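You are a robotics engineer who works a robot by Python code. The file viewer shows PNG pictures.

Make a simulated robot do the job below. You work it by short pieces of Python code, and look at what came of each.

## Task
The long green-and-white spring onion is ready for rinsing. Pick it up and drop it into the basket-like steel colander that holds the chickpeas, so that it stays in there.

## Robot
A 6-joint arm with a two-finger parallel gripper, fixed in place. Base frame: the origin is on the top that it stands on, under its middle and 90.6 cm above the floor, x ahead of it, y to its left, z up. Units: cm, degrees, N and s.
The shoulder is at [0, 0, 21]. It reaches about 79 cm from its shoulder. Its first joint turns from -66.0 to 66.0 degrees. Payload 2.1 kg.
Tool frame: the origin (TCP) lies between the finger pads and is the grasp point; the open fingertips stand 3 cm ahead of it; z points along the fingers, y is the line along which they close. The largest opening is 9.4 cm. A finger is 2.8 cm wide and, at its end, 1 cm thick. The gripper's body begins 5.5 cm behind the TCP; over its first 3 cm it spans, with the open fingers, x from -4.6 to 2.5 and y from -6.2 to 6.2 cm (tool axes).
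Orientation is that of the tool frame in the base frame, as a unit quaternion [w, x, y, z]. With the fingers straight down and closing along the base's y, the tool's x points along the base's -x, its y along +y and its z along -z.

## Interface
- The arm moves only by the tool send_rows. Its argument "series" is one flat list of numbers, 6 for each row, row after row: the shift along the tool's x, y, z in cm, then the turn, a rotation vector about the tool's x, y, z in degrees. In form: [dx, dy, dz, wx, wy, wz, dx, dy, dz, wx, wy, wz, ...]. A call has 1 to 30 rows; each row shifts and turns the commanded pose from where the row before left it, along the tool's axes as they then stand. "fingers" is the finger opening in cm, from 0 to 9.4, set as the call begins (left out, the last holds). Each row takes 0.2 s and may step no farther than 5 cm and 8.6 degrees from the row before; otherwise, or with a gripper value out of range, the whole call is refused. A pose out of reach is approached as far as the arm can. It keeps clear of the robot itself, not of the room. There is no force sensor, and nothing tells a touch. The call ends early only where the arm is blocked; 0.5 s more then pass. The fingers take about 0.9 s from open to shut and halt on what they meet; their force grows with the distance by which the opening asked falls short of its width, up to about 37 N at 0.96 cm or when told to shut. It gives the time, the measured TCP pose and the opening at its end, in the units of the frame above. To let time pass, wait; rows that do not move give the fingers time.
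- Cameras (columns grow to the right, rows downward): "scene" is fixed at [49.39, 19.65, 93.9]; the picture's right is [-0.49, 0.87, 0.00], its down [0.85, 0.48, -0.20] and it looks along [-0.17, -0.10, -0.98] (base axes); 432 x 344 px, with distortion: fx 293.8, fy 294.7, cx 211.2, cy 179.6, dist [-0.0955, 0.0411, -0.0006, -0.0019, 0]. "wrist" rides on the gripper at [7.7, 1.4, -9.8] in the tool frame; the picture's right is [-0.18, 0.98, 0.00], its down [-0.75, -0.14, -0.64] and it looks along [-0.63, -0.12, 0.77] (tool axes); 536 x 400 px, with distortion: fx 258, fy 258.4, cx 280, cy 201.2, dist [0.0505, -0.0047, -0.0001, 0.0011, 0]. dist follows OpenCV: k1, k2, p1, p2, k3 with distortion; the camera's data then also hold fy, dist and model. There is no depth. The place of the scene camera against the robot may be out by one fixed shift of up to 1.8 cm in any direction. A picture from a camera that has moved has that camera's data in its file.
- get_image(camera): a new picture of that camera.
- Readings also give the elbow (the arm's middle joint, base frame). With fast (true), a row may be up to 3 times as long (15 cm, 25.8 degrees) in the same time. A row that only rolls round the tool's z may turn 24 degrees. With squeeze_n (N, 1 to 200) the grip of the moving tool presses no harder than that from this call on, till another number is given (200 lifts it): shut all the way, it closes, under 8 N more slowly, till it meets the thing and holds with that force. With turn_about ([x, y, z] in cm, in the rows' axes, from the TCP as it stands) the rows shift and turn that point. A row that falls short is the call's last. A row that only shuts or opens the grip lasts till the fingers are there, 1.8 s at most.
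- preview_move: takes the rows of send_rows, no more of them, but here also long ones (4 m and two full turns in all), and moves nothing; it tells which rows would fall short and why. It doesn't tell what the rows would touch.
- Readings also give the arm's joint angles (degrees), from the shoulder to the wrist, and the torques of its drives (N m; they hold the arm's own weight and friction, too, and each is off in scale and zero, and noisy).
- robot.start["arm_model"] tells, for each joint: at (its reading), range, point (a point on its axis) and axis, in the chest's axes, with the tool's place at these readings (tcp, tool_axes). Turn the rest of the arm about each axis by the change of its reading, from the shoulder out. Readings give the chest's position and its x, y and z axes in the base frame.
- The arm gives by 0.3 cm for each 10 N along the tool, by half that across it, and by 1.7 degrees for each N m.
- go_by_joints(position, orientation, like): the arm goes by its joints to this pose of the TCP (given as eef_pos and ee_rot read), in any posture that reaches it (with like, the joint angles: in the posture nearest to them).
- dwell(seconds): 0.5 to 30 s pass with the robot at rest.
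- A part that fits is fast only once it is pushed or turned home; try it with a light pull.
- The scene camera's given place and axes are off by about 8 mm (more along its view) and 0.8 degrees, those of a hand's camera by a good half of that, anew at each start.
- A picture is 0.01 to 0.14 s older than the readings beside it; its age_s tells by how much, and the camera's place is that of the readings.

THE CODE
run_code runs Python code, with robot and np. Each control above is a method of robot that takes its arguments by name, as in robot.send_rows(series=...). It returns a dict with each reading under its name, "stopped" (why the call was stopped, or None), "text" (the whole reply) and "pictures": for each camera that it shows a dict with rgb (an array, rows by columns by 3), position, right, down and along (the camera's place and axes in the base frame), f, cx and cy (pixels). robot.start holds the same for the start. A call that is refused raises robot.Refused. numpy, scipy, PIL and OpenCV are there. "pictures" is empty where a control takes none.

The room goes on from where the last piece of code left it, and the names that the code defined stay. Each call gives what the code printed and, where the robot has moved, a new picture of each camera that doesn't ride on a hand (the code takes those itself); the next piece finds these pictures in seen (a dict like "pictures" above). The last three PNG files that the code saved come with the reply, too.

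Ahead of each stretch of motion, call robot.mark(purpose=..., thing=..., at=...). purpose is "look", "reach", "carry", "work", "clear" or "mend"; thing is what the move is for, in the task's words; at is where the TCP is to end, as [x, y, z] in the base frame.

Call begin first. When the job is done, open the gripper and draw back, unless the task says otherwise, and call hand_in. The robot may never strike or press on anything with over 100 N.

Request:
begin()

```text
The code runs in /workdir/runs/start0.
time_s: 0.0
eef_pos: [33.31, -18.31, 21.42]
ee_rot: [0.0, -0.001, 1.0, 0.0]
grip_width: 9.41
joint angles: [28.9, 8.3, 0.0, 100.8, 0.0, 90.0, -28.9]
joint torques: [0.12, -7.75, 0.56, -6.94, -0.13, -0.03, -0.05]
elbow: [3.21, -1.75, 45.38]
chest position: [0.04, -0.06, 21.04]
chest axes: [[1.0, 0.0, 0.0], [0.0, 1.0, 0.0], [0.0, 0.0, 1.0]]
at 0 s; pictures: scene
```

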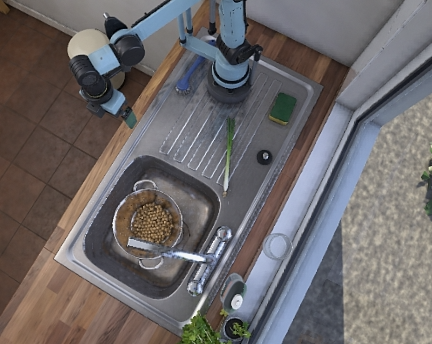

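```python
import numpy as np, cv2
from PIL import Image
print(robot.start.keys())
print(robot.start['text'])
print(robot.start['arm_model'])
s=robot.get_image(camera='scene'); w=robot.get_image(camera='wrist')
S=s['pictures']['scene']; W=w['pictures']['wrist']
print({k:v for k,v in S.items() if k!='rgb'})
print({k:v for k,v in W.items() if k!='rgb'})
Image.fromarray(S['rgb']).resize((432*3,344*3),Image.BICUBIC).save('s.png')
Image.fromarray(W['rgb']).resize((536*2,400*2),Image.BICUBIC).save('w.png')
```

```text
dict_keys(['stopped', 'text', 'time_s', 'eef_pos', 'ee_rot', 'grip_width', 'joint angles', 'joint torques', 'elbow', 'chest position', 'chest axes', 'pictures', 'arm_model'])
time_s: 0.0
eef_pos: [33.31, -18.31, 21.42]
ee_rot: [0.0, -0.001, 1.0, 0.0]
grip_width: 9.41
joint angles: [28.9, 8.3, 0.0, 100.8, 0.0, 90.0, -28.9]
joint torques: [0.12, -7.75, 0.56, -6.94, -0.13, -0.03, -0.05]
elbow: [3.21, -1.75, 45.38]
chest position: [0.04, -0.06, 21.04]
chest axes: [[1.0, 0.0, 0.0], [0.0, 1.0, 0.0], [0.0, 0.0, 1.0]]
{'at': [28.88, 8.35, 0.0, 100.81, -0.01, 89.99, -28.87], 'range': [[-64.0, 64.0], [-52.0, 84.0], [0.0, 0.0], [28.0, 167.0], [-164.0, 164.0], [-115.0, 115.0], [-172.0, 172.0]], 'point': [[0.0, 0.0, -11.0], [0.0, 0.0, 0.0], [0.95, -0.53, 7.42], [3.18, -1.75, 24.74], [24.68, -13.61, 20.05], [33.44, -18.44, 20.05], [33.44, -18.44, 13.95]], 'axis': [[0.0, 0.0, -1.0], [0.0, 0.0, 0.0], [0.0, 0.0, 0.0], [0.0, 0.0, 0.0], [0.8757, -0.4829, 0.0], [0.4829, 0.8757, -0.0002], [0.0001, -0.0003, -1.0]], 'slides': [False, False, False, False, False, False, False], 'tcp': [33.44, -18.45, 0.45], 'tool_axes': [[-1.0, 0.0001, -0.0001], [0.0001, 1.0, -0.0003], [0.0001, -0.0003, -1.0]]}
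{'position': array([49.39, 19.65, 93.9 ]), 'right': array([-0.4936,  0.8697,  0.    ]), 'down': array([ 0.8523,  0.4837, -0.1988]), 'along': array([-0.1729, -0.0981, -0.98  ]), 'f': 293.8, 'cx': 211.2, 'cy': 179.6, 'fy': 294.7, 'dist': array([-0.0955,  0.0411, -0.0006, -0.0019,  0.    ]), 'model': 'radial', 'age_s': 0.071}
{'position': array([ 25.71, -17.15,  31.29]), 'right': array([0.1843, 0.9829, 0.0016]), 'down': array([ 0.7538, -0.1424,  0.6415]), 'along': array([ 0.6307, -0.117 , -0.7671]), 'f': 258.0, 'cx': 280.0, 'cy': 201.2, 'fy': 258.4, 'dist': array([ 0.0505, -0.0047, -0.0001,  0.0011,  0.    ]), 'model': 'radial', 'age_s': 0.023}
at 0 s; pictures: s.png, w.png
```

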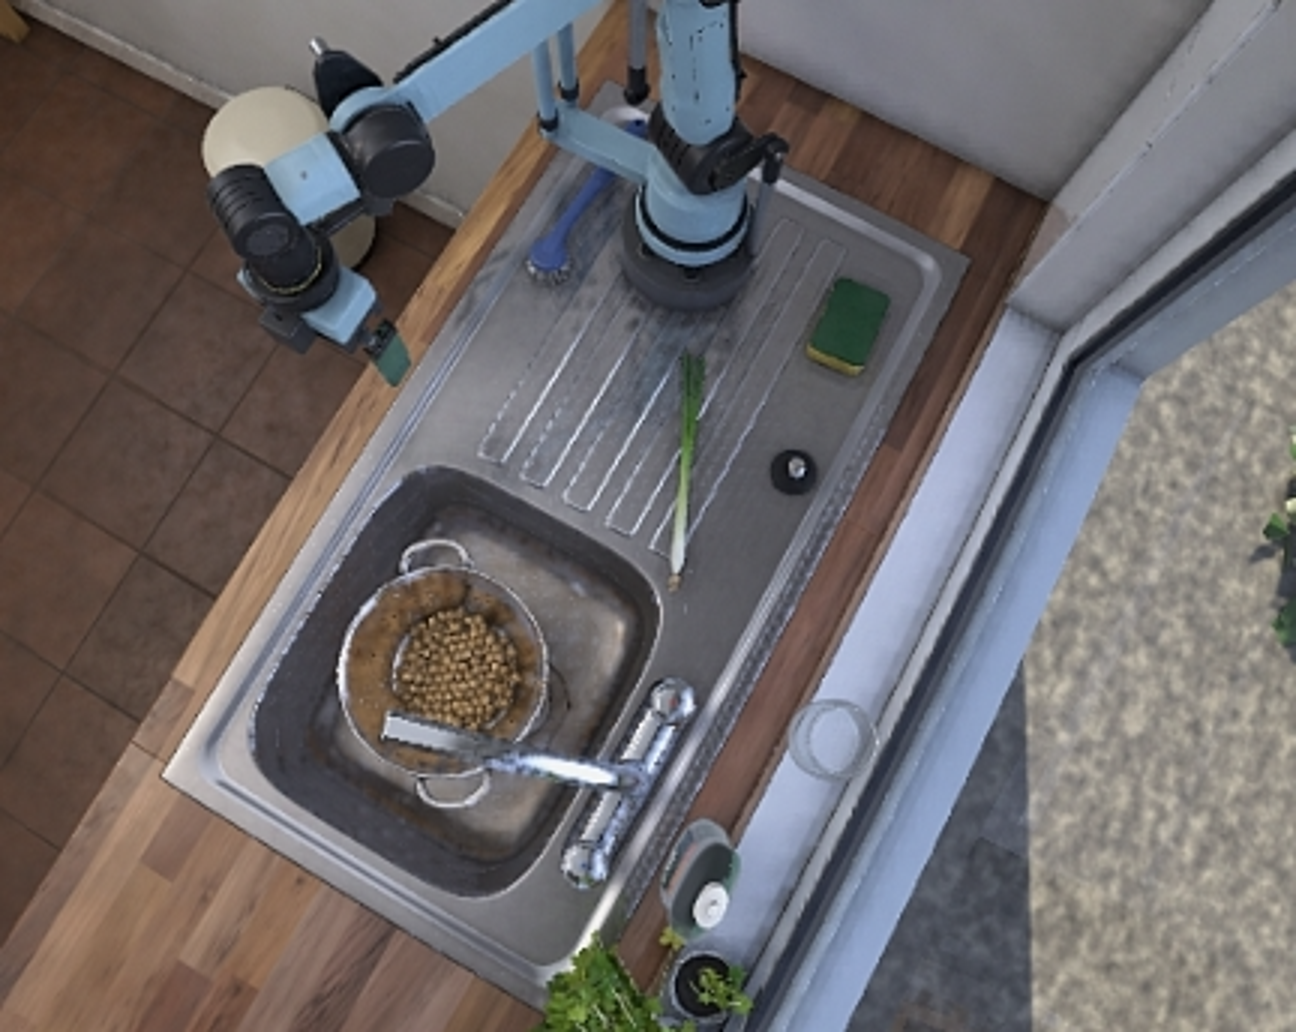

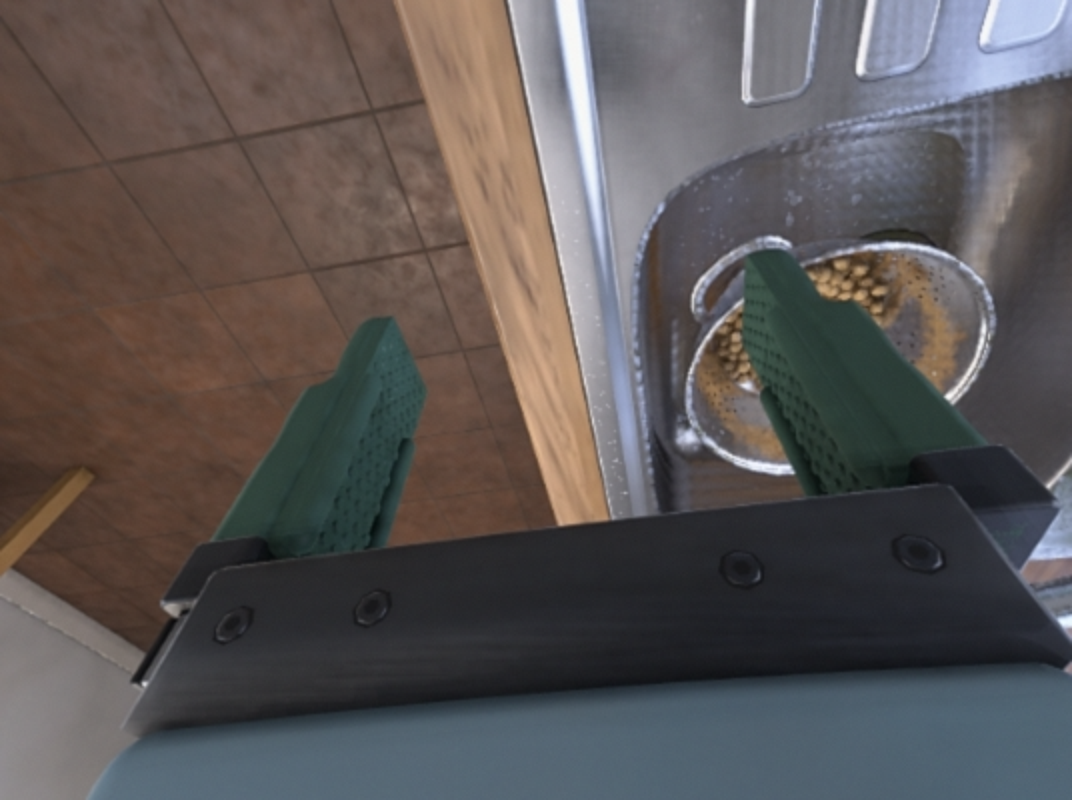

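```python
from scipy.spatial.transform import Rotation as Rot
def K(P): return np.array([[P['f'],0,P['cx']],[0,P['fy'],P['cy']],[0,0,1.]])
def Rm(P): return np.array([P['right'],P['down'],P['along']]).T
def ray(P,u,v):
    n=cv2.undistortPoints(np.array([[[u,v]]],float),K(P),np.array(P['dist'],float))[0,0]
    d=Rm(P)@np.array([n[0],n[1],1]); return d/np.linalg.norm(d)
def onz(P,u,v,z):
    d=ray(P,u,v); p=np.array(P['position']); return p+d*(z-p[2])/d[2]
def proj(P,X):
    X=np.atleast_2d(np.array(X,float)); c=(X-P['position'])@Rm(P)
    return cv2.projectPoints(c,np.zeros(3),np.zeros(3),K(P),np.array(P['dist'],float))[0][:,0]
def tri(*obs):
    A=np.zeros((3,3));b=np.zeros(3)
    for P,u,v in obs:
        d=ray(P,u,v);M=np.eye(3)-np.outer(d,d);A+=M;b+=M@P['position']
    X=np.linalg.solve(A,b)
    return X,[np.linalg.norm(np.cross(X-P['position'],ray(P,u,v))) for P,u,v in obs]
def crop(P,x0,y0,x1,y1,k,name):
    im=Image.fromarray(P['rgb']).crop((x0,y0,x1,y1)).resize(((x1-x0)*k,(y1-y0)*k),Image.BICUBIC); im.save(name)
def s3(u,v): return ((u+.5)/3-.5,(v+.5)/3-.5)
def w2(u,v): return ((u+.5)/2-.5,(v+.5)/2-.5)
np.set_printoptions(precision=2,suppress=True)
for n,p in dict(root=(674,585),white=(680,540),mid=(686,465),green=(692,400),tip=(694,354),plug=(794,472),sponge=(848,325),base=(688,262)).items():
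    print(n,onz(S,*s3(*p),0.5))
for n,p in dict(c=(443,671),l=(338,672),r=(548,672),t=(443,567),b=(443,776),spout=(385,727),bend=(520,762),tapbase=(635,778),h1=(435,541),h2=(452,806)).items():
    print(n,[onz(S,*s3(*p),z) for z in (-8,0,10,20)])
print(tri((S,*s3(435,541)),(W,*w2(722,262))))
crop(S,100,140,250,300,7,'a.png')
crop(S,190,100,280,210,9,'b.png')
crop(W,320,60,536,300,5,'c.png')
```

```text
root [35.11 16.4   0.5 ]
white [30.51 14.58  0.5 ]
mid [22.83 11.09  0.5 ]
green [15.88  8.04  0.5 ]
tip [10.93  5.59  0.5 ]
plug [17.61 21.85  0.5 ]
sponge [-1.1  19.28  0.5 ]
base [ 1.16 -0.53  0.5 ]
c [array([55.67, -2.14, -8.  ]), array([55.18, -0.43,  0.  ]), array([54.56,  1.71, 10.  ]), array([53.94,  3.85, 20.  ])]
l [array([ 61.89, -12.7 ,  -8.  ]), array([ 60.91, -10.16,   0.  ]), array([59.69, -6.99, 10.  ]), array([58.46, -3.81, 20.  ])]
r [array([49.75,  8.43, -8.  ]), array([49.72,  9.31,  0.  ]), array([49.68, 10.41, 10.  ]), array([49.65, 11.51, 20.  ])]
t [array([45.37, -8.54, -8.  ]), array([45.69, -6.33,  0.  ]), array([46.08, -3.56, 10.  ]), array([46.48, -0.8 , 20.  ])]
b [array([65.71,  4.04, -8.  ]), array([64.43,  5.27,  0.  ]), array([62.83,  6.8 , 10.  ]), array([61.23,  8.33, 20.  ])]
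spout [array([64.41, -4.59, -8.  ]), array([63.23, -2.69,  0.  ]), array([61.76, -0.31, 10.  ]), array([60.28,  2.07, 20.  ])]
bend [array([60.02, 10.81, -8.  ]), array([59.19, 11.5 ,  0.  ]), array([58.14, 12.37, 10.  ]), array([57.1 , 13.24, 20.  ])]
tapbase [array([55.12, 22.97, -8.  ]), array([54.67, 22.71,  0.  ]), array([54.11, 22.38, 10.  ]), array([53.54, 22.06, 20.  ])]
h1 [array([ 43.2 , -11.02,  -8.  ]), array([43.69, -8.61,  0.  ]), array([44.29, -5.6 , 10.  ]), array([44.9 , -2.59, 20.  ])]
h2 [array([68.02,  6.65, -8.  ]), array([66.56,  7.67,  0.  ]), array([64.73,  8.94, 10.  ]), array([62.9 , 10.22, 20.  ])]
(array([43.35, -9.18, -2.57]), [np.float64(0.2656323521890272), np.float64(0.26563235218902814)])
at 0 s; pictures: a.png, b.png, c.png
```

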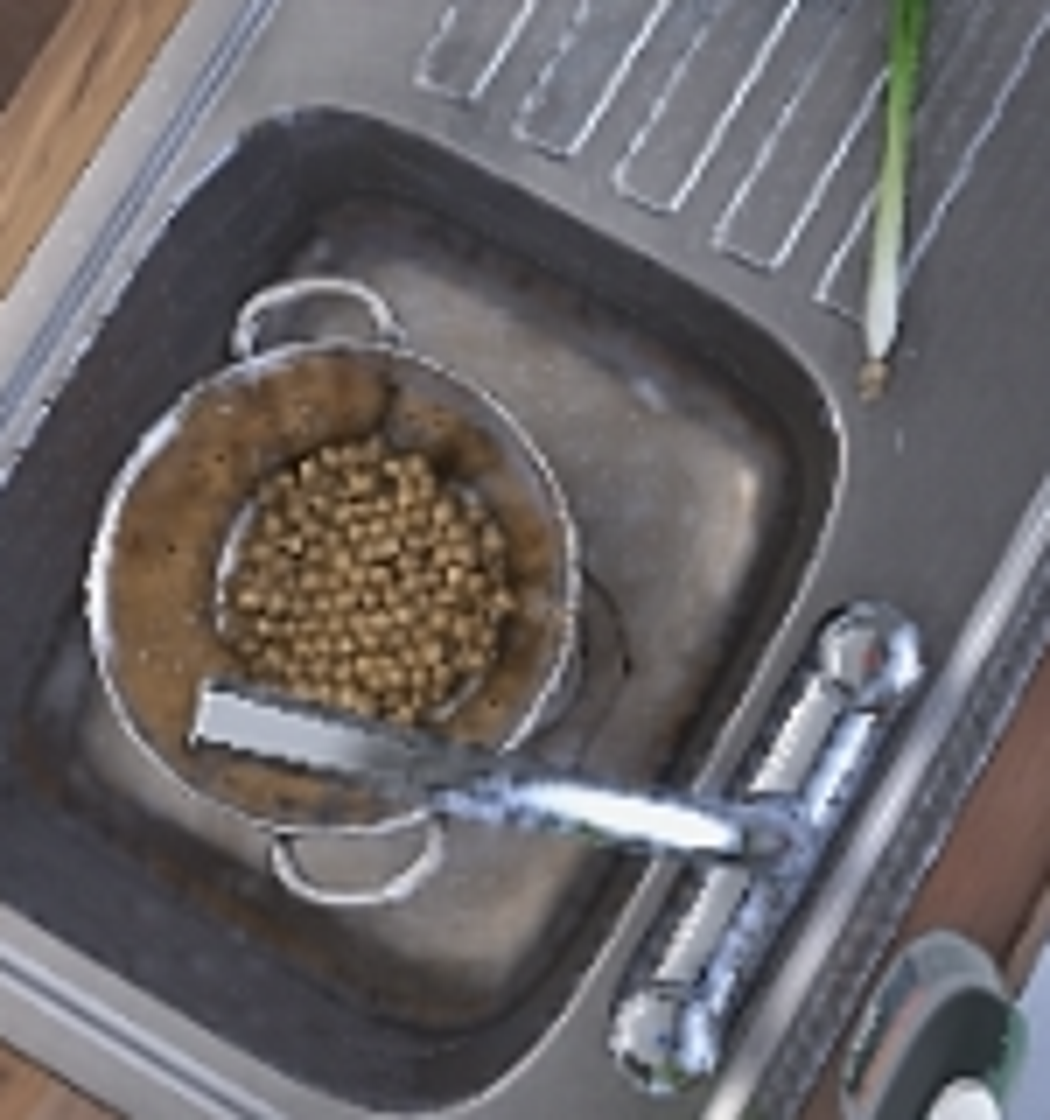

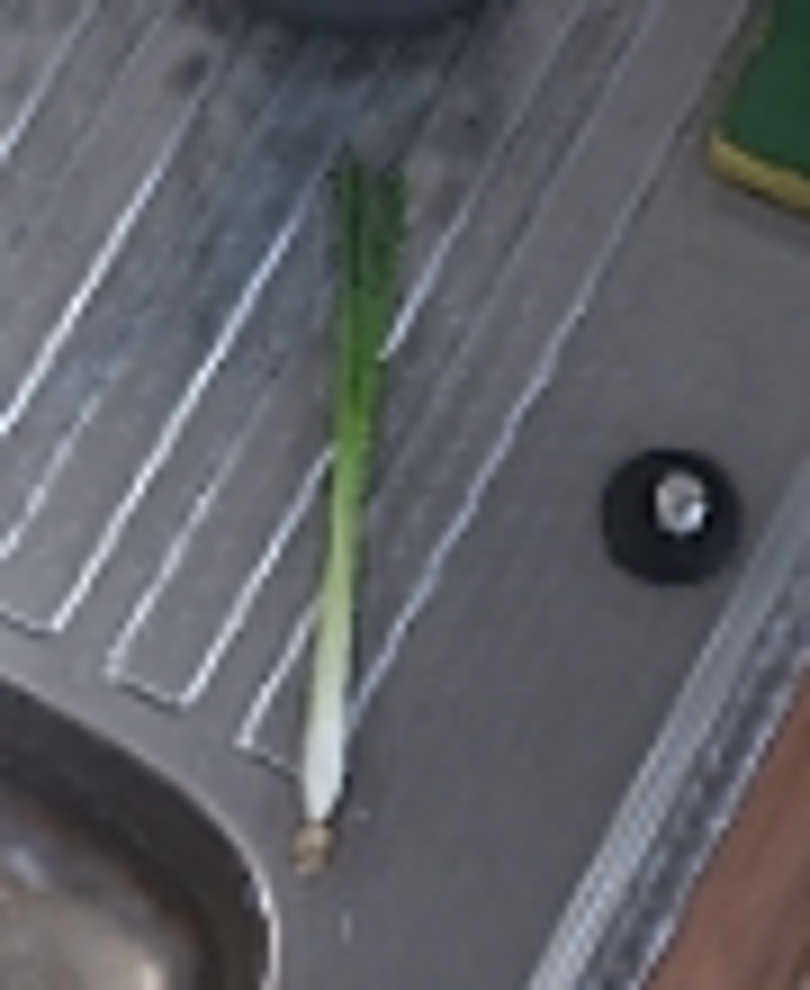

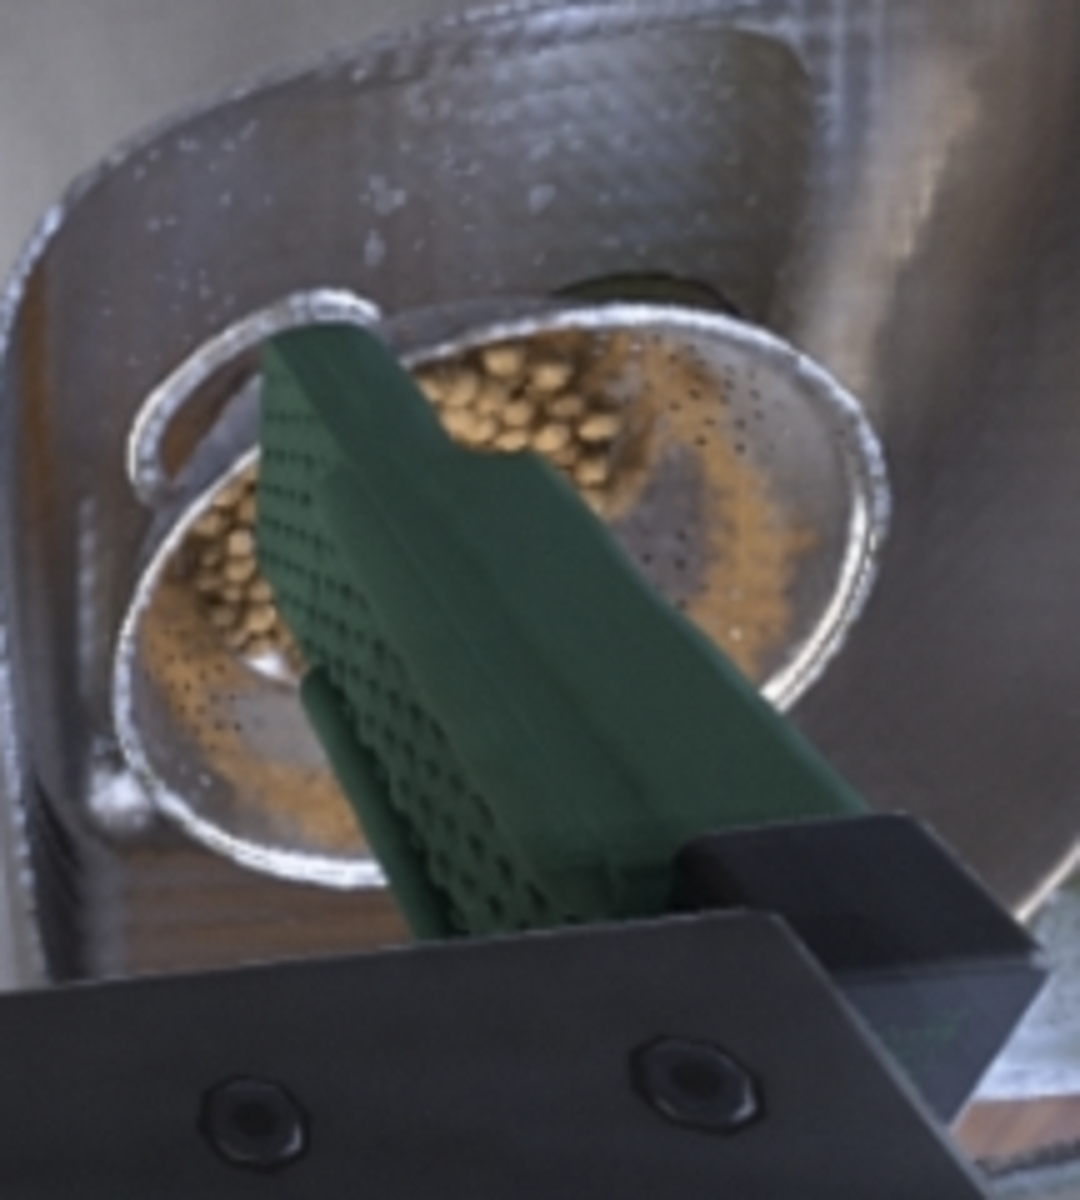

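```python
from scipy.optimize import least_squares
def cr(x0,y0,k): return lambda u,v:(x0+(u+.5)/k-.5,y0+(v+.5)/k-.5)
a=cr(100,140,7); b=cr(190,100,9); c=cr(320,60,5)
rimS=[a(*p) for p in [(97,600),(115,510),(160,432),(240,368),(330,345),(420,360),(500,408),(555,490),(574,585),(560,670),(515,745),(400,822),(330,830),(250,815),(170,765),(115,690)]]
rimW=[c(*p) for p in [(125,690),(140,590),(190,515),(245,460),(430,355),(530,325),(640,314),(740,330),(820,375),(868,440),(877,520),(855,590),(820,655),(775,705),(370,872),(300,868),(220,842),(160,795),(130,745)]]
def fitc(P,pts,z):
    X=np.array([onz(P,*p,z) for p in pts])[:,:2]
    r=least_squares(lambda q:np.linalg.norm(X-q[:2],axis=1)-q[2],[55,0,11]); return r.x,np.std(r.fun)
for z in (0,-2,-4,-5,-6,-8): print(z,fitc(S,rimS,z),fitc(W,rimW,z))
# groove ends
prs=[(a(422,82),w2(745,104)),(a(470,98),w2(806,93)),(a(520,138),w2(859,77)),(a(567,155),w2(917,67)),(a(618,190),w2(983,49))]
for p,q in prs: print(tri((S,*p),(W,*q)),onz(S,*p,0),onz(W,*q,0))
print(proj(S,[[33.31,-18.31+4.7+.5,21.42-3]])*3+1, proj(W,[[33.31,-18.31+4.7,21.42-3],[33.31,-18.31-4.7,21.42-3],[33.31,-18.31,21.42]])*2+.5)
crop(S,60,0,280,140,6,'a.png')
```

```text
0 (array([55.07, -0.46, 10.94]), np.float64(0.06786563675935085)) (array([52.67, -1.76, 10.2 ]), np.float64(0.08756446197501505))
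-2 (array([55.19, -0.88, 11.17]), np.float64(0.06931112423026421)) (array([54.39, -0.78, 10.85]), np.float64(0.09316142343075222))
-4 (array([55.31, -1.31, 11.4 ]), np.float64(0.07075661170117763)) (array([56.11,  0.21, 11.5 ]), np.float64(0.09875838488649062))
-5 (array([55.37, -1.53, 11.52]), np.float64(0.07147935543663451)) (array([56.97,  0.7 , 11.83]), np.float64(0.10155686561435943))
-6 (array([55.44, -1.74, 11.63]), np.float64(0.07220209917208989)) (array([57.84,  1.19, 12.15]), np.float64(0.10435534634222904))
-8 (array([55.56, -2.17, 11.87]), np.float64(0.0736475866430004)) (array([59.56,  2.18, 12.81]), np.float64(0.10995230779796489))
(array([33.  , -8.99,  1.03]), [np.float64(0.11774369575219164), np.float64(0.11774369575218581)]) [32.92 -9.38  0.  ] [33.15 -8.65  0.  ]
(array([32.81, -6.38,  2.04]), [np.float64(0.025410470098021387), np.float64(0.025410470098019774)]) [32.47 -6.97  0.  ] [33.28 -5.61  0.  ]
(array([33.02, -3.59,  0.9 ]), [np.float64(0.13439062478301736), np.float64(0.13439062478302244)]) [32.98 -3.88  0.  ] [33.11 -3.11  0.  ]
(array([32.89, -1.2 ,  1.49]), [np.float64(0.032770554575400165), np.float64(0.03277055457538772)]) [32.59 -1.52  0.  ] [33.27 -0.42  0.  ]
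(array([32.98,  1.7 ,  1.13]), [np.float64(0.09186087304144622), np.float64(0.09186087304143585)]) [32.86  1.44  0.  ] [33.17  2.45  0.  ]
[[409.66 380.19]] [[738.09 292.  ]
 [412.74 345.68]
 [570.6  384.81]]
at 0 s; pictures: a.png
```

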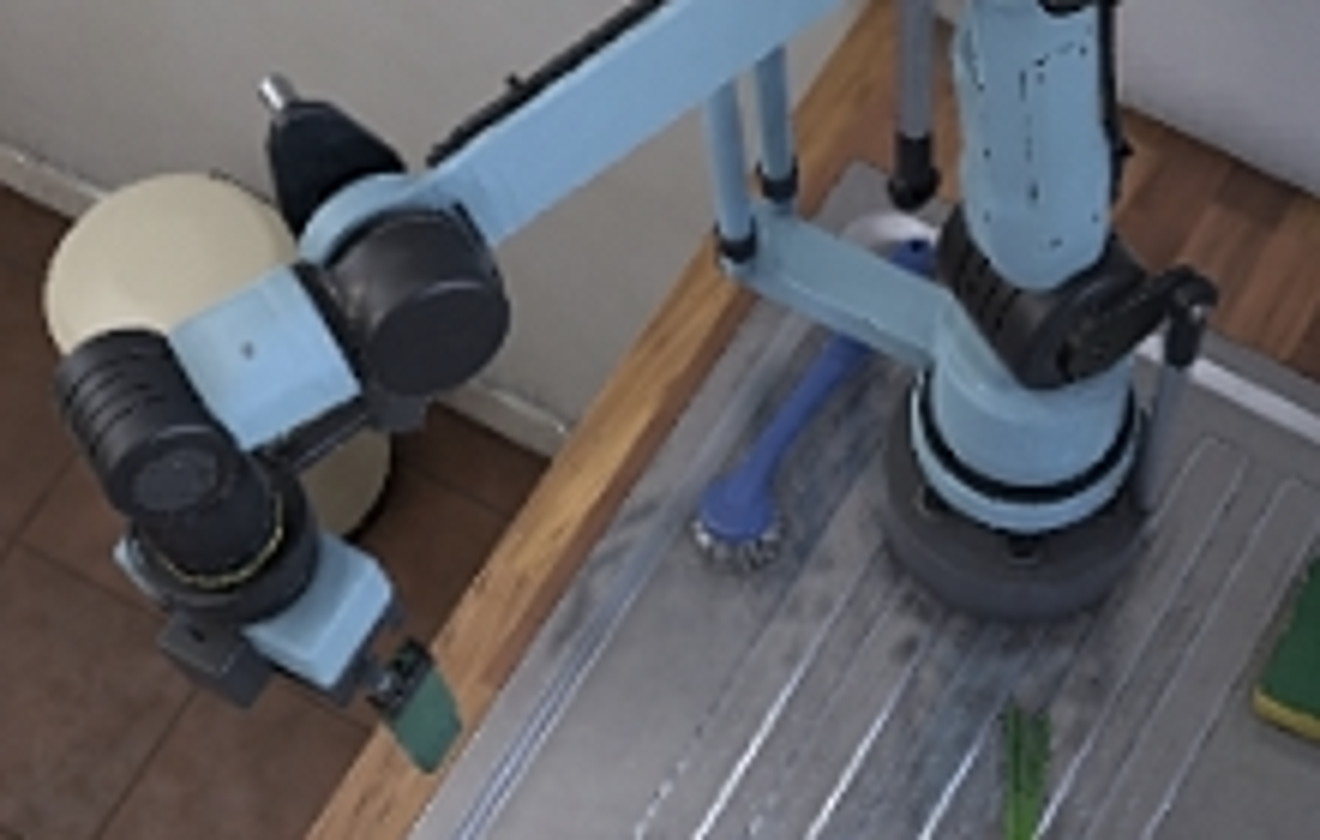

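```python
from scipy.spatial.transform import Slerp
from scipy.interpolate import CubicSpline, PchipInterpolator
R0=Rot.from_matrix(np.diag([-1.,1,-1]))
def ori(head,lean):
    # head: heading of tool -x; lean>0: fingers point forward along heading
    return Rot.from_euler('z',head,degrees=True)*Rot.from_euler('y',-lean,degrees=True)*R0
def pose(r):
    q=r['ee_rot']; return np.array(r['eef_pos'],float),Rot.from_quat([q[1],q[2],q[3],q[0]])
def rows_from(poses):
    out=[]
    for (p0,r0),(p1,r1) in zip(poses[:-1],poses[1:]):
        out+=list(r0.inv().apply(p1-p0))+list((r0.inv()*r1).as_rotvec(degrees=True))
    return [float(x) for x in out]
def path(start,way,vmax=3.5,wmax=6.,nmin=3):
    P=np.array([start[0]]+[np.array(w[0],float) for w in way]); Rs=Rot.concatenate([start[1]]+[w[1] for w in way])
    d=[max(np.linalg.norm(P[i+1]-P[i])/vmax,np.degrees((Rs[i].inv()*Rs[i+1]).magnitude())/wmax,1e-3) for i in range(len(way))]
    t=np.r_[0,np.cumsum(d)]
    f=PchipInterpolator(t,P) if len(way)>1 else (lambda x:P[0]+(P[1]-P[0])*x/t[-1])
    sl=Slerp(t,Rs)
    n=max(nmin,int(np.ceil(t[-1]))+2)
    v=np.minimum(1,np.minimum(np.arange(n)+.7,n-np.arange(n)-.4)/2.); s=np.r_[0,np.cumsum(v)]; s=np.clip(s/s[-1]*t[-1],0,t[-1])
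    return [(np.array(f(x)),sl(x)) for x in s]
cur=pose(s)
print(ori(24,15).as_matrix())
for lean in (0,10,15,20):
    R=ori(24,lean); z=R.as_matrix()[:,2]
    tip=np.array([23.5,12,0.3]); g=tip-3*z
    pre=g+np.array([0,0,9.])
    pv=robot.preview_move(series=rows_from([cur,(pre,R),(g,R)]))
    print(lean,pre,g,pv['text'])
```

```text
Traceback (most recent call last):
  File "code4", line 23, in <module>
    cur=pose(s)
  File "code4", line 8, in pose
    q=r['ee_rot']; return np.array(r['eef_pos'],float),Rot.from_quat([q[1],q[2],q[3],q[0]])
      ~^^^^^^^^^^
KeyError: 'ee_rot'
at 0 s; pictures: none, as the robot has not moved
```

```python
print(s.keys())
cur=pose(robot.start)
print(ori(24,15).as_matrix())
for lean in (0,10,15,20):
    R=ori(24,lean); z=R.as_matrix()[:,2]
    tip=np.array([23.5,12,0.3]); g=tip-3*z
    pre=g+np.array([0,0,9.])
    pv=robot.preview_move(series=rows_from([cur,(pre,R),(g,R)]))
    print(lean,pre,g,pv['text'])
```

```text
dict_keys(['stopped', 'text', 'taken', 'pictures'])
[[-0.88 -0.41  0.24]
 [-0.39  0.91  0.11]
 [-0.26  0.   -0.97]]
0 [23.5 12.  12.3] [23.5 12.   3.3] every row is in reach
10 [23.02 11.79 12.25] [23.02 11.79  3.25] every row is in reach
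15 [22.79 11.68 12.2 ] [22.79 11.68  3.2 ] every row is in reach
20 [22.56 11.58 12.12] [22.56 11.58  3.12] every row is in reach
at 0 s; pictures: scene
```

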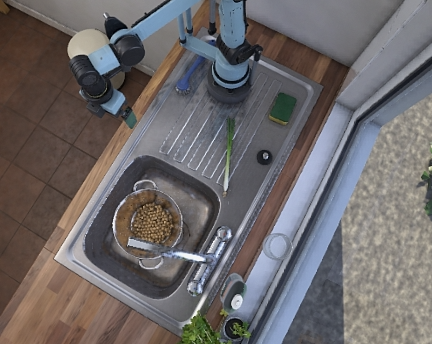

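```python
Rg=ori(24,15)
pre=np.array([22.9,11.7,11.2])
robot.mark(purpose='reach',thing='spring onion',at=[22.8,11.7,3.2])
ps=path(cur,[((26.5,2.0,17.0),ori(16,10)),(pre,Rg)],vmax=3.8)
rows=rows_from(ps); print(len(rows)//6, np.linalg.norm(np.reshape(rows,(-1,6))[:,:3],axis=1))
print(robot.preview_move(series=rows)['text'])
r=robot.send_rows(series=rows,fingers=4.6); print(r['text'])
cmd=ps[-1]
W1=robot.get_image(camera='wrist')['pictures']['wrist']
S1=robot.get_image(camera='scene')['pictures']['scene']
Image.fromarray(W1['rgb']).resize((536*2,400*2),Image.BICUBIC).save('w.png')
Image.fromarray(S1['rgb']).resize((432*3,344*3),Image.BICUBIC).save('s.png')
```

```text
11 [1.33 3.19 3.69 3.65 3.61 3.57 3.52 3.56 3.66 2.97 1.11]
every row is in reach
time_s: 2.6
eef_pos: [23.04, 11.78, 11.29]
ee_rot: [0.129, -0.206, 0.97, 0.024]
grip_width: 4.57
joint angles: [-27.9, -23.9, 0.0, 123.0, -1.4, 75.1, 4.0]
joint torques: [0.43, -2.27, 0.26, -6.85, -0.02, -0.33, -0.06]
elbow: [-9.07, -4.72, 44.12]
joints allow a turn about the tool's z of: [160.0, -170.0]
chest position: [0.04, -0.06, 21.04]
chest axes: [[1.0, 0.0, 0.0], [0.0, 1.0, 0.0], [0.0, 0.0, 1.0]]
at 3 s; pictures: scene, w.png, s.png
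```

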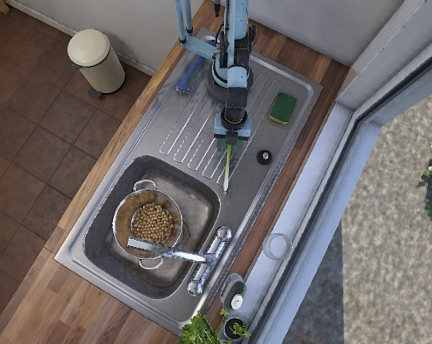

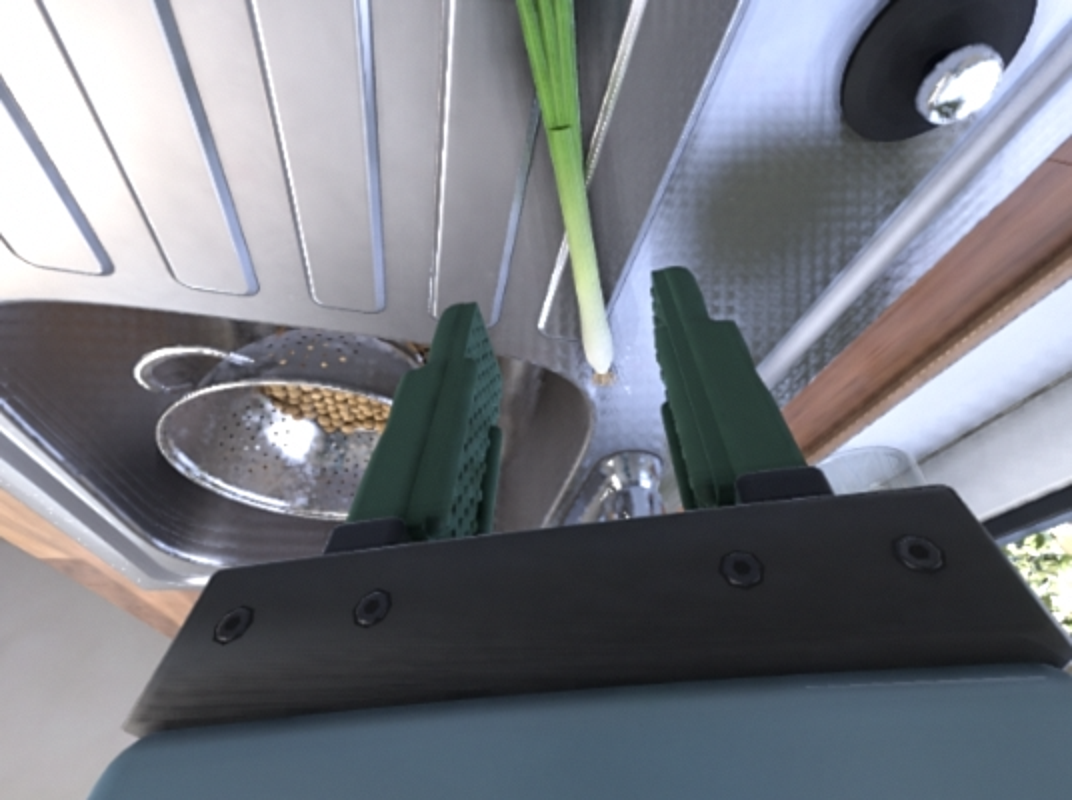

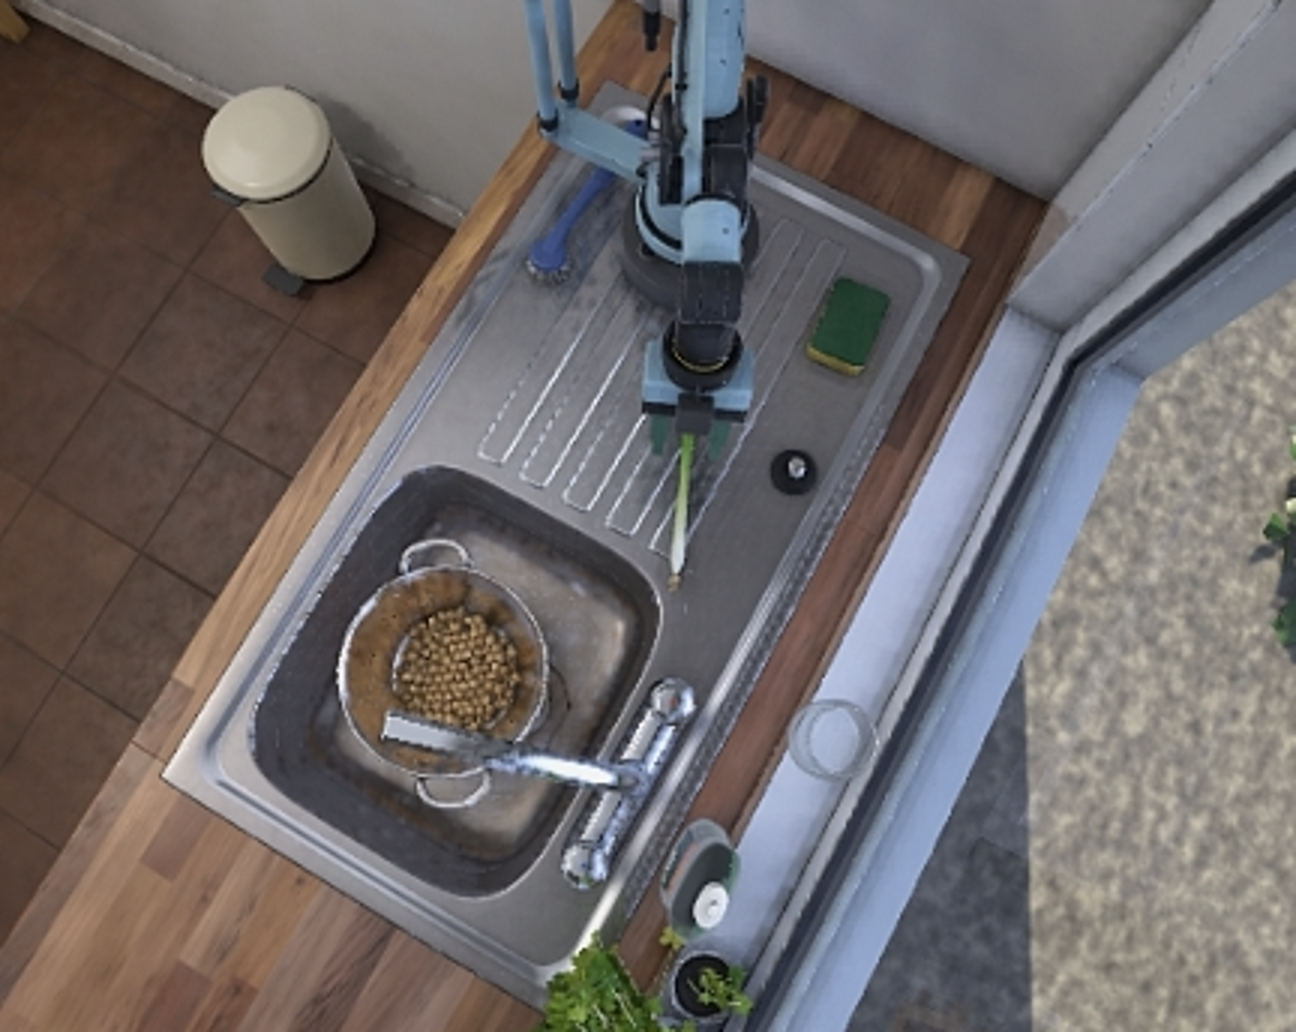

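```python
print({k:v for k,v in W1.items() if k!='rgb'})
crop(W,340,0,536,80,6,'a.png')
crop(W1,0,80,220,200,6,'b.png')
crop(W1,220,0,380,220,5,'c.png')
for z in (0,0.6,1.2):
    print(z,[onz(W1,*w2(*p),z) for p in [(546,0),(555,70),(562,128),(573,200),(586,280),(598,355),(603,385)]])
```

```text
{'position': array([13.33,  8.91, 18.86]), 'right': array([-0.24,  0.97,  0.04]), 'down': array([0.57, 0.1 , 0.82]), 'along': array([ 0.79,  0.22, -0.58]), 'f': 258.0, 'cx': 280.0, 'cy': 201.2, 'fy': 258.4, 'dist': array([ 0.05, -0.  , -0.  ,  0.  ,  0.  ]), 'model': 'radial', 'age_s': 0.014}
0 [array([19.06, 10.68,  0.  ]), array([20.78, 11.36,  0.  ]), array([22.52, 12.03,  0.  ]), array([25.18, 13.15,  0.  ]), array([29.1 , 14.84,  0.  ]), array([34.22, 17.03,  0.  ]), array([36.84, 18.16,  0.  ])]
0.6 [array([18.88, 10.62,  0.6 ]), array([20.55, 11.28,  0.6 ]), array([22.23, 11.93,  0.6 ]), array([24.8 , 13.02,  0.6 ]), array([28.6 , 14.65,  0.6 ]), array([33.55, 16.77,  0.6 ]), array([36.09, 17.86,  0.6 ])]
1.2 [array([18.7 , 10.57,  1.2 ]), array([20.31, 11.21,  1.2 ]), array([21.93, 11.83,  1.2 ]), array([24.42, 12.88,  1.2 ]), array([28.1 , 14.46,  1.2 ]), array([32.89, 16.51,  1.2 ]), array([35.34, 17.57,  1.2 ])]
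at 3 s; pictures: a.png, b.png, c.png
```

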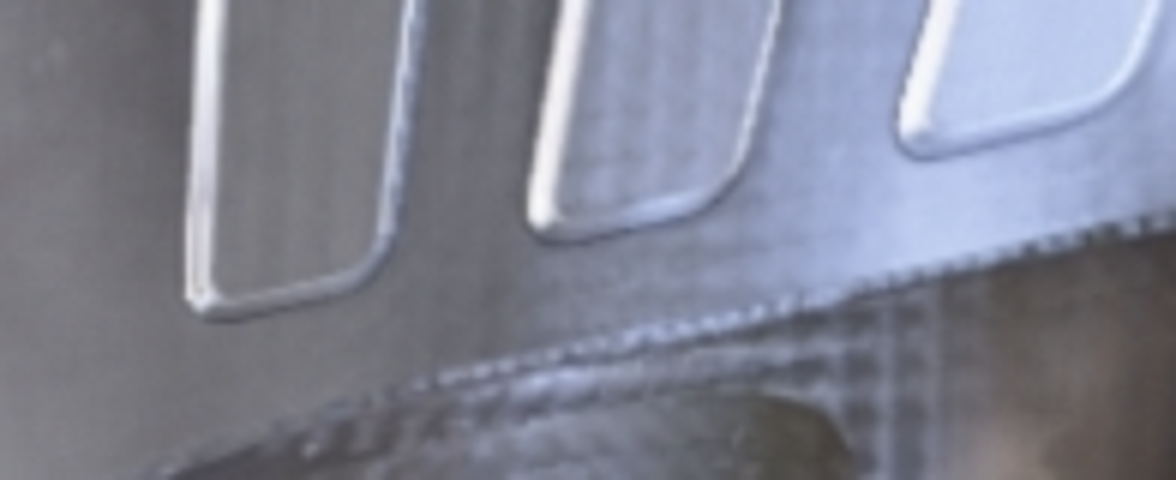

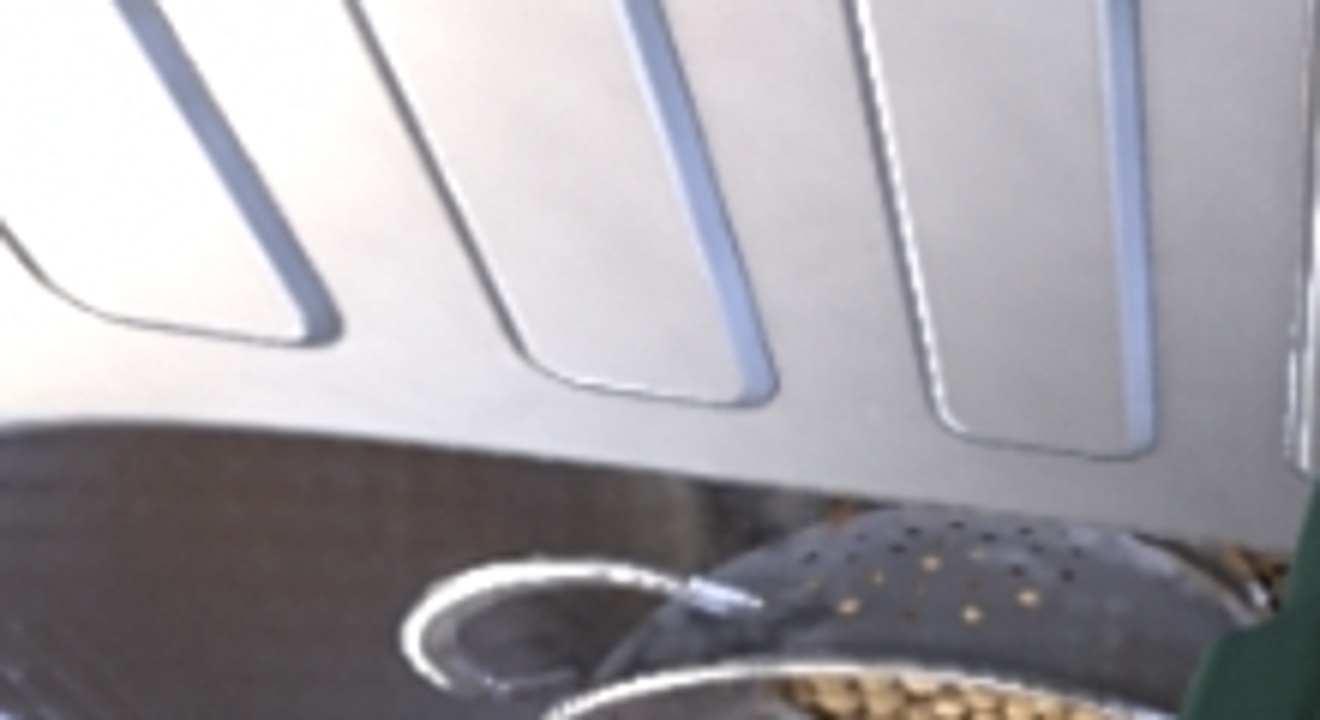

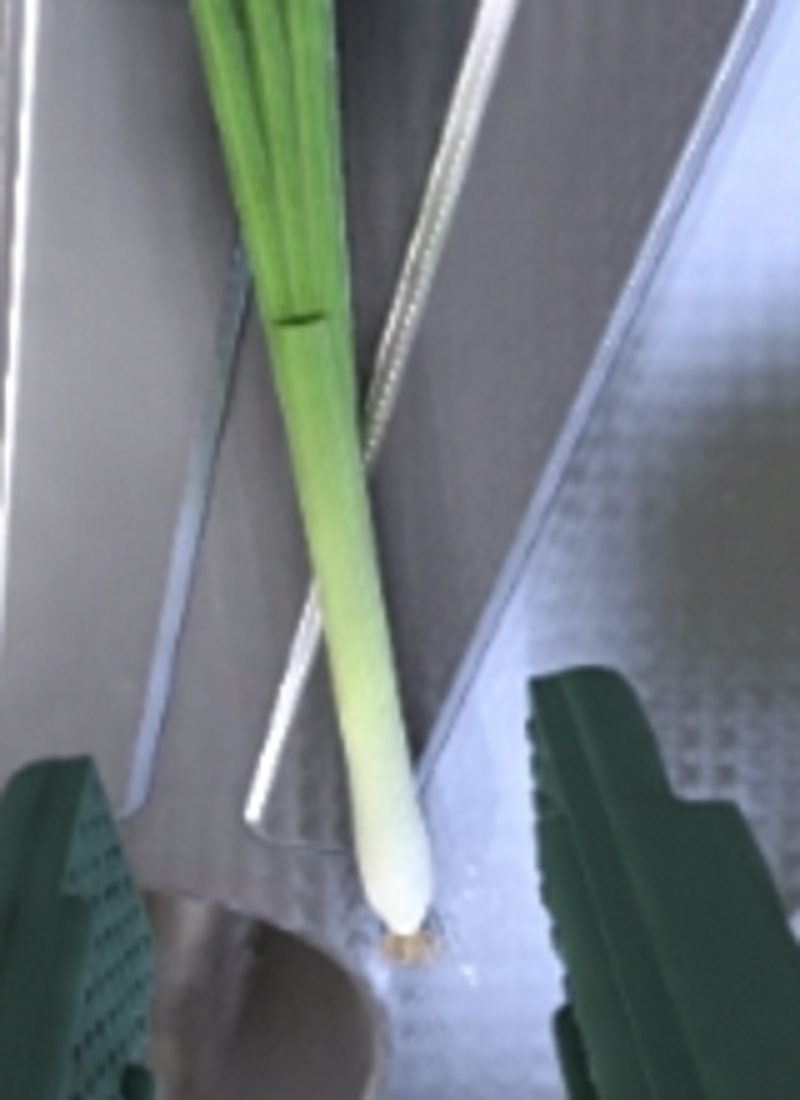

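```python
A=cr(340,0,6);B=cr(0,80,6);C=cr(220,0,5)
prs=[(A(213,298),B(85,308),a(422,82)),(A(368,262),B(303,336),a(470,98)),(A(555,218),B(555,375),a(520,138)),(A(718,182),B(740,396),a(567,155)),(A(928,135),B(958,428),a(618,190)),(A(1108,92),B(1127,450),a(668,210))]
for p,q,t in prs:
    X,e=tri((W,*p),(W1,*q)); print(X,np.round(e,2),'scene',onz(S,*t,X[2])-X)
rimW1=[w2(*p) for p in [(158,437),(168,410),(200,391),(250,382),(300,383),(350,391),(388,402),(170,460),(200,482),(250,502),(300,515),(340,519)]]
for z in (0,-2,-3,-4,-5,-6): print(z,fitc(W,rimW,z),fitc(W1,rimW1,z))
p1,R1=pose(r)
def toolray(P,u,v,p,R):
    return R.inv().apply(np.array(P['position'])-p),R.inv().apply(ray(P,u,v))
for nm,P,uv,pp,hw in [('R1',W1,C(531,680),(p1,R1),2.285),('L1',W1,C(92,757),(p1,R1),-2.285),('R0',W,w2(746,255),cur,4.7),('L0',W,w2(392,317),cur,-4.7)]:
    o,d=toolray(P,*uv,*pp); print(nm,'z=3:',o+d*(3-o[2])/d[2],'y=hw:',o+d*(hw-o[1])/d[1])
# onion width
for l,rr in [((262,320),(350,312)),((290,450),(366,440)),((322,620),(390,605)),((357,870),(432,865))]:
    L=onz(W1,*C(*l),0.8);Rr=onz(W1,*C(*rr),0.8);print((L+Rr)/2,np.linalg.norm(L-Rr))
```

```text
[32.99 -8.39  0.17] [0.05 0.05] scene [-0.04 -0.94 -0.  ]
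[32.95 -5.88  0.18] [0.02 0.02] scene [-0.45 -1.04  0.  ]
[33.   -2.88  0.12] [0.07 0.07] scene [ 0.   -0.97  0.  ]
[32.99 -0.43  0.07] [0.01 0.01] scene [-0.39 -1.07 -0.  ]
[33.03  2.63  0.06] [0.01 0.01] scene [-0.16 -1.18 -0.  ]
[33.05  5.17  0.01] [0. 0.] scene [-0.51 -1.2   0.  ]
0 (array([52.67, -1.76, 10.2 ]), np.float64(0.08756446197501505)) (array([49.8 ,  1.13,  9.91]), np.float64(0.07446889553293973))
-2 (array([54.39, -0.78, 10.85]), np.float64(0.09316142343075222)) (array([53.67,  0.31, 10.96]), np.float64(0.08236591520769598))
-3 (array([55.25, -0.28, 11.18]), np.float64(0.09595990415863112)) (array([55.6 , -0.1 , 11.48]), np.float64(0.08631442504507313))
-4 (array([56.11,  0.21, 11.5 ]), np.float64(0.09875838488649062)) (array([57.54, -0.52, 12.01]), np.float64(0.09026293488244833))
-5 (array([56.97,  0.7 , 11.83]), np.float64(0.10155686561435943)) (array([59.47, -0.93, 12.53]), np.float64(0.0942114447198271))
-6 (array([57.84,  1.19, 12.15]), np.float64(0.10435534634222904)) (array([61.41, -1.34, 13.06]), np.float64(0.09815995455720532))
R1 z=3: [1.14 2.56 3.  ] y=hw: [2.53 2.29 0.28]
L1 z=3: [ 1.12 -2.34  3.  ] y=hw: [ 1.23 -2.29  2.8 ]
R0 z=3: [1.04 4.86 3.  ] y=hw: [1.32 4.7  2.43]
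L0 z=3: [ 1.03 -4.92  3.  ] y=hw: [ 1.27 -4.7   2.54]
[22.07 11.89  0.8 ] 1.2100360196469746
[23.81 12.66  0.8 ] 1.1426619620302738
[26.61 13.89  0.8 ] 1.1739064266459598
[32.69 16.46  0.8 ] 1.5856803202028584
at 3 s; pictures: none, as the robot has not moved
```

```python
Rg=ori(23.4,15); zt=Rg.as_matrix()[:,2]
g=np.array([23.6,12.55,0.38])-3*zt; print(g)
robot.mark(purpose='reach',thing='spring onion',at=[float(x) for x in g])
ps=path(pose(r),[(g,Rg)],vmax=2.2)
rows=rows_from(ps); print(len(rows)//6)
r=robot.send_rows(series=rows); print(r['text'])
W2=robot.get_image(camera='wrist')['pictures']['wrist']
Image.fromarray(W2['rgb']).resize((536*2,400*2),Image.BICUBIC).save('w.png')
crop(W2,200,80,380,260,6,'c.png')
```

```text
[22.89 12.24  3.28]
6
time_s: 4.5
eef_pos: [22.98, 11.94, 3.25]
ee_rot: [0.126, -0.202, 0.971, 0.03]
grip_width: 4.57
joint angles: [-28.2, 6.2, 0.0, 160.8, -1.0, 75.1, 4.9]
joint torques: [0.27, -4.69, 0.65, -4.04, -0.06, -0.27, -0.08]
elbow: [2.27, 1.34, 45.62]
joints allow a turn about the tool's z of: [160.0, -170.0]
chest position: [0.04, -0.06, 21.04]
chest axes: [[1.0, 0.0, 0.0], [0.0, 1.0, 0.0], [0.0, 0.0, 1.0]]
stopped in row 6: the arm was blocked; the commanded pose is now the measured one
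at 5 s; pictures: scene, w.png, c.png
```

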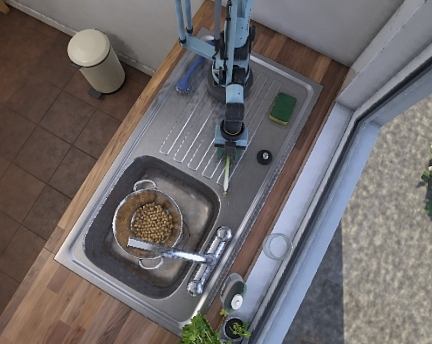

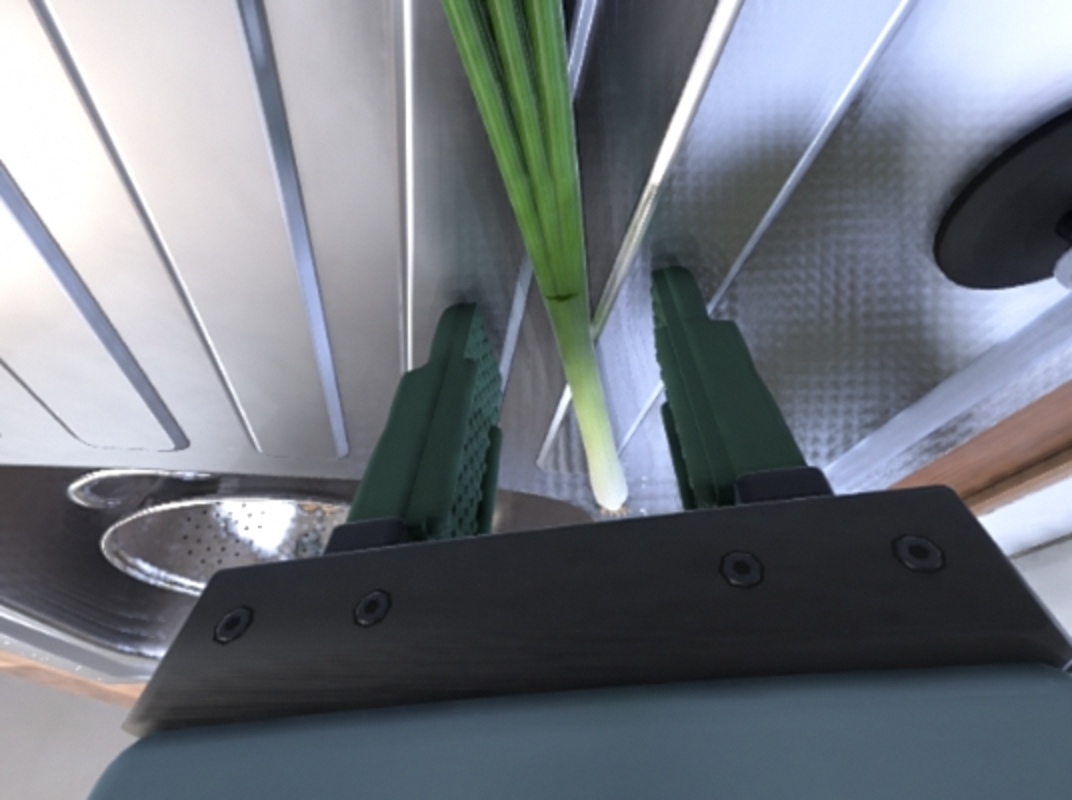

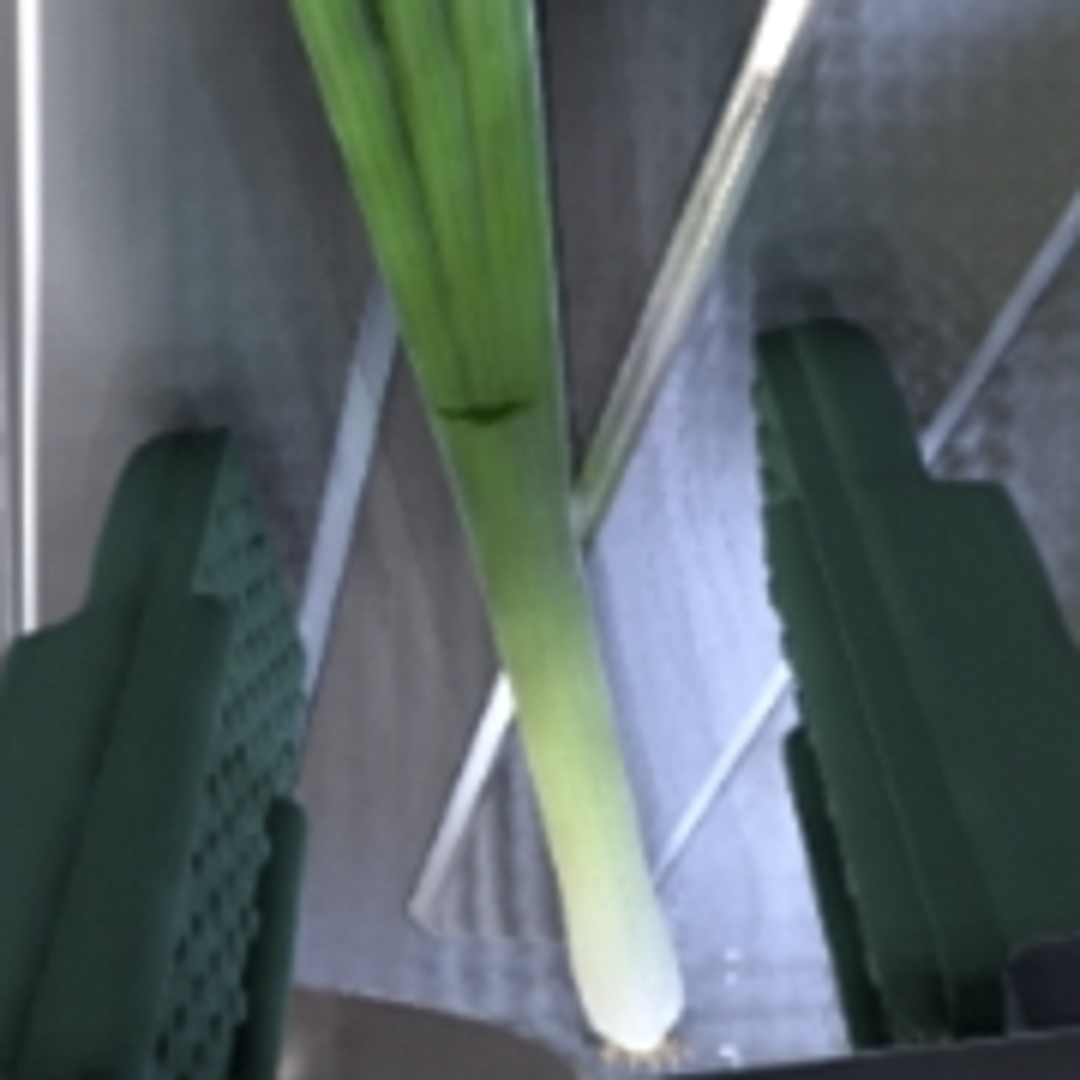

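```python
D=cr(200,80,6)
p2,R2=pose(r)
print('junction',tri((W1,*C(300,322)),(W2,*D(483,415))))
print('rib5 corner',tri((W1,*C(252,822)),(W2,*D(418,912))))
print('bulb end',tri((W1,*C(405,932)),(W2,*D(637,1050))))
for y in (2.285,-2.285):
    for x in (1.05,-1.05): print(x,y,p2+R2.apply([x,y,3]))
for l,rr in [((432,415),(567,405)),((490,620),(595,605)),((545,830),(640,815))]:
    for z in (0.7,1.0):
        L=onz(W2,*D(*l),z);Rr=onz(W2,*D(*rr),z);m=(L+Rr)/2;print(m,np.linalg.norm(L-Rr),R2.inv().apply(m-p2))
print((R2.inv()*Rg).as_rotvec(degrees=True))
```

```text
junction (array([21.85, 11.75,  1.42]), [np.float64(0.030142668249973376), np.float64(0.03014266824997248)])
rib5 corner (array([32.8 , 13.44, -0.05]), [np.float64(0.01589071566420522), np.float64(0.01589071566420273)])
bulb end (array([34.11, 17.08,  1.33]), [np.float64(0.013797009379864654), np.float64(0.013797009379864212)])
1.05 2.285 [21.83 13.96  0.1 ]
-1.05 2.285 [23.7  14.77  0.64]
1.05 -2.285 [23.66  9.77  0.06]
-1.05 -2.285 [25.52 10.58  0.6 ]
[22.41 12.11  0.7 ] 1.192495552266436 [1.09 0.36 2.35]
[22.15 12.02  1.  ] 1.1573877342409291 [1.29 0.39 1.99]
[25.04 13.2   0.7 ] 1.0936216214577759 [-1.66  0.31  3.08]
[24.7  13.08  1.  ] 1.0614247140547002 [-1.38  0.35  2.7 ]
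[28.91 14.88  0.7 ] 1.2042931938613177 [-5.73  0.31  4.16]
[28.45 14.71  1.  ] 1.1688380458575531 [-5.34  0.34  3.75]
[ 0.45 -0.13  0.04]
at 5 s; pictures: none, as the robot has not moved
```

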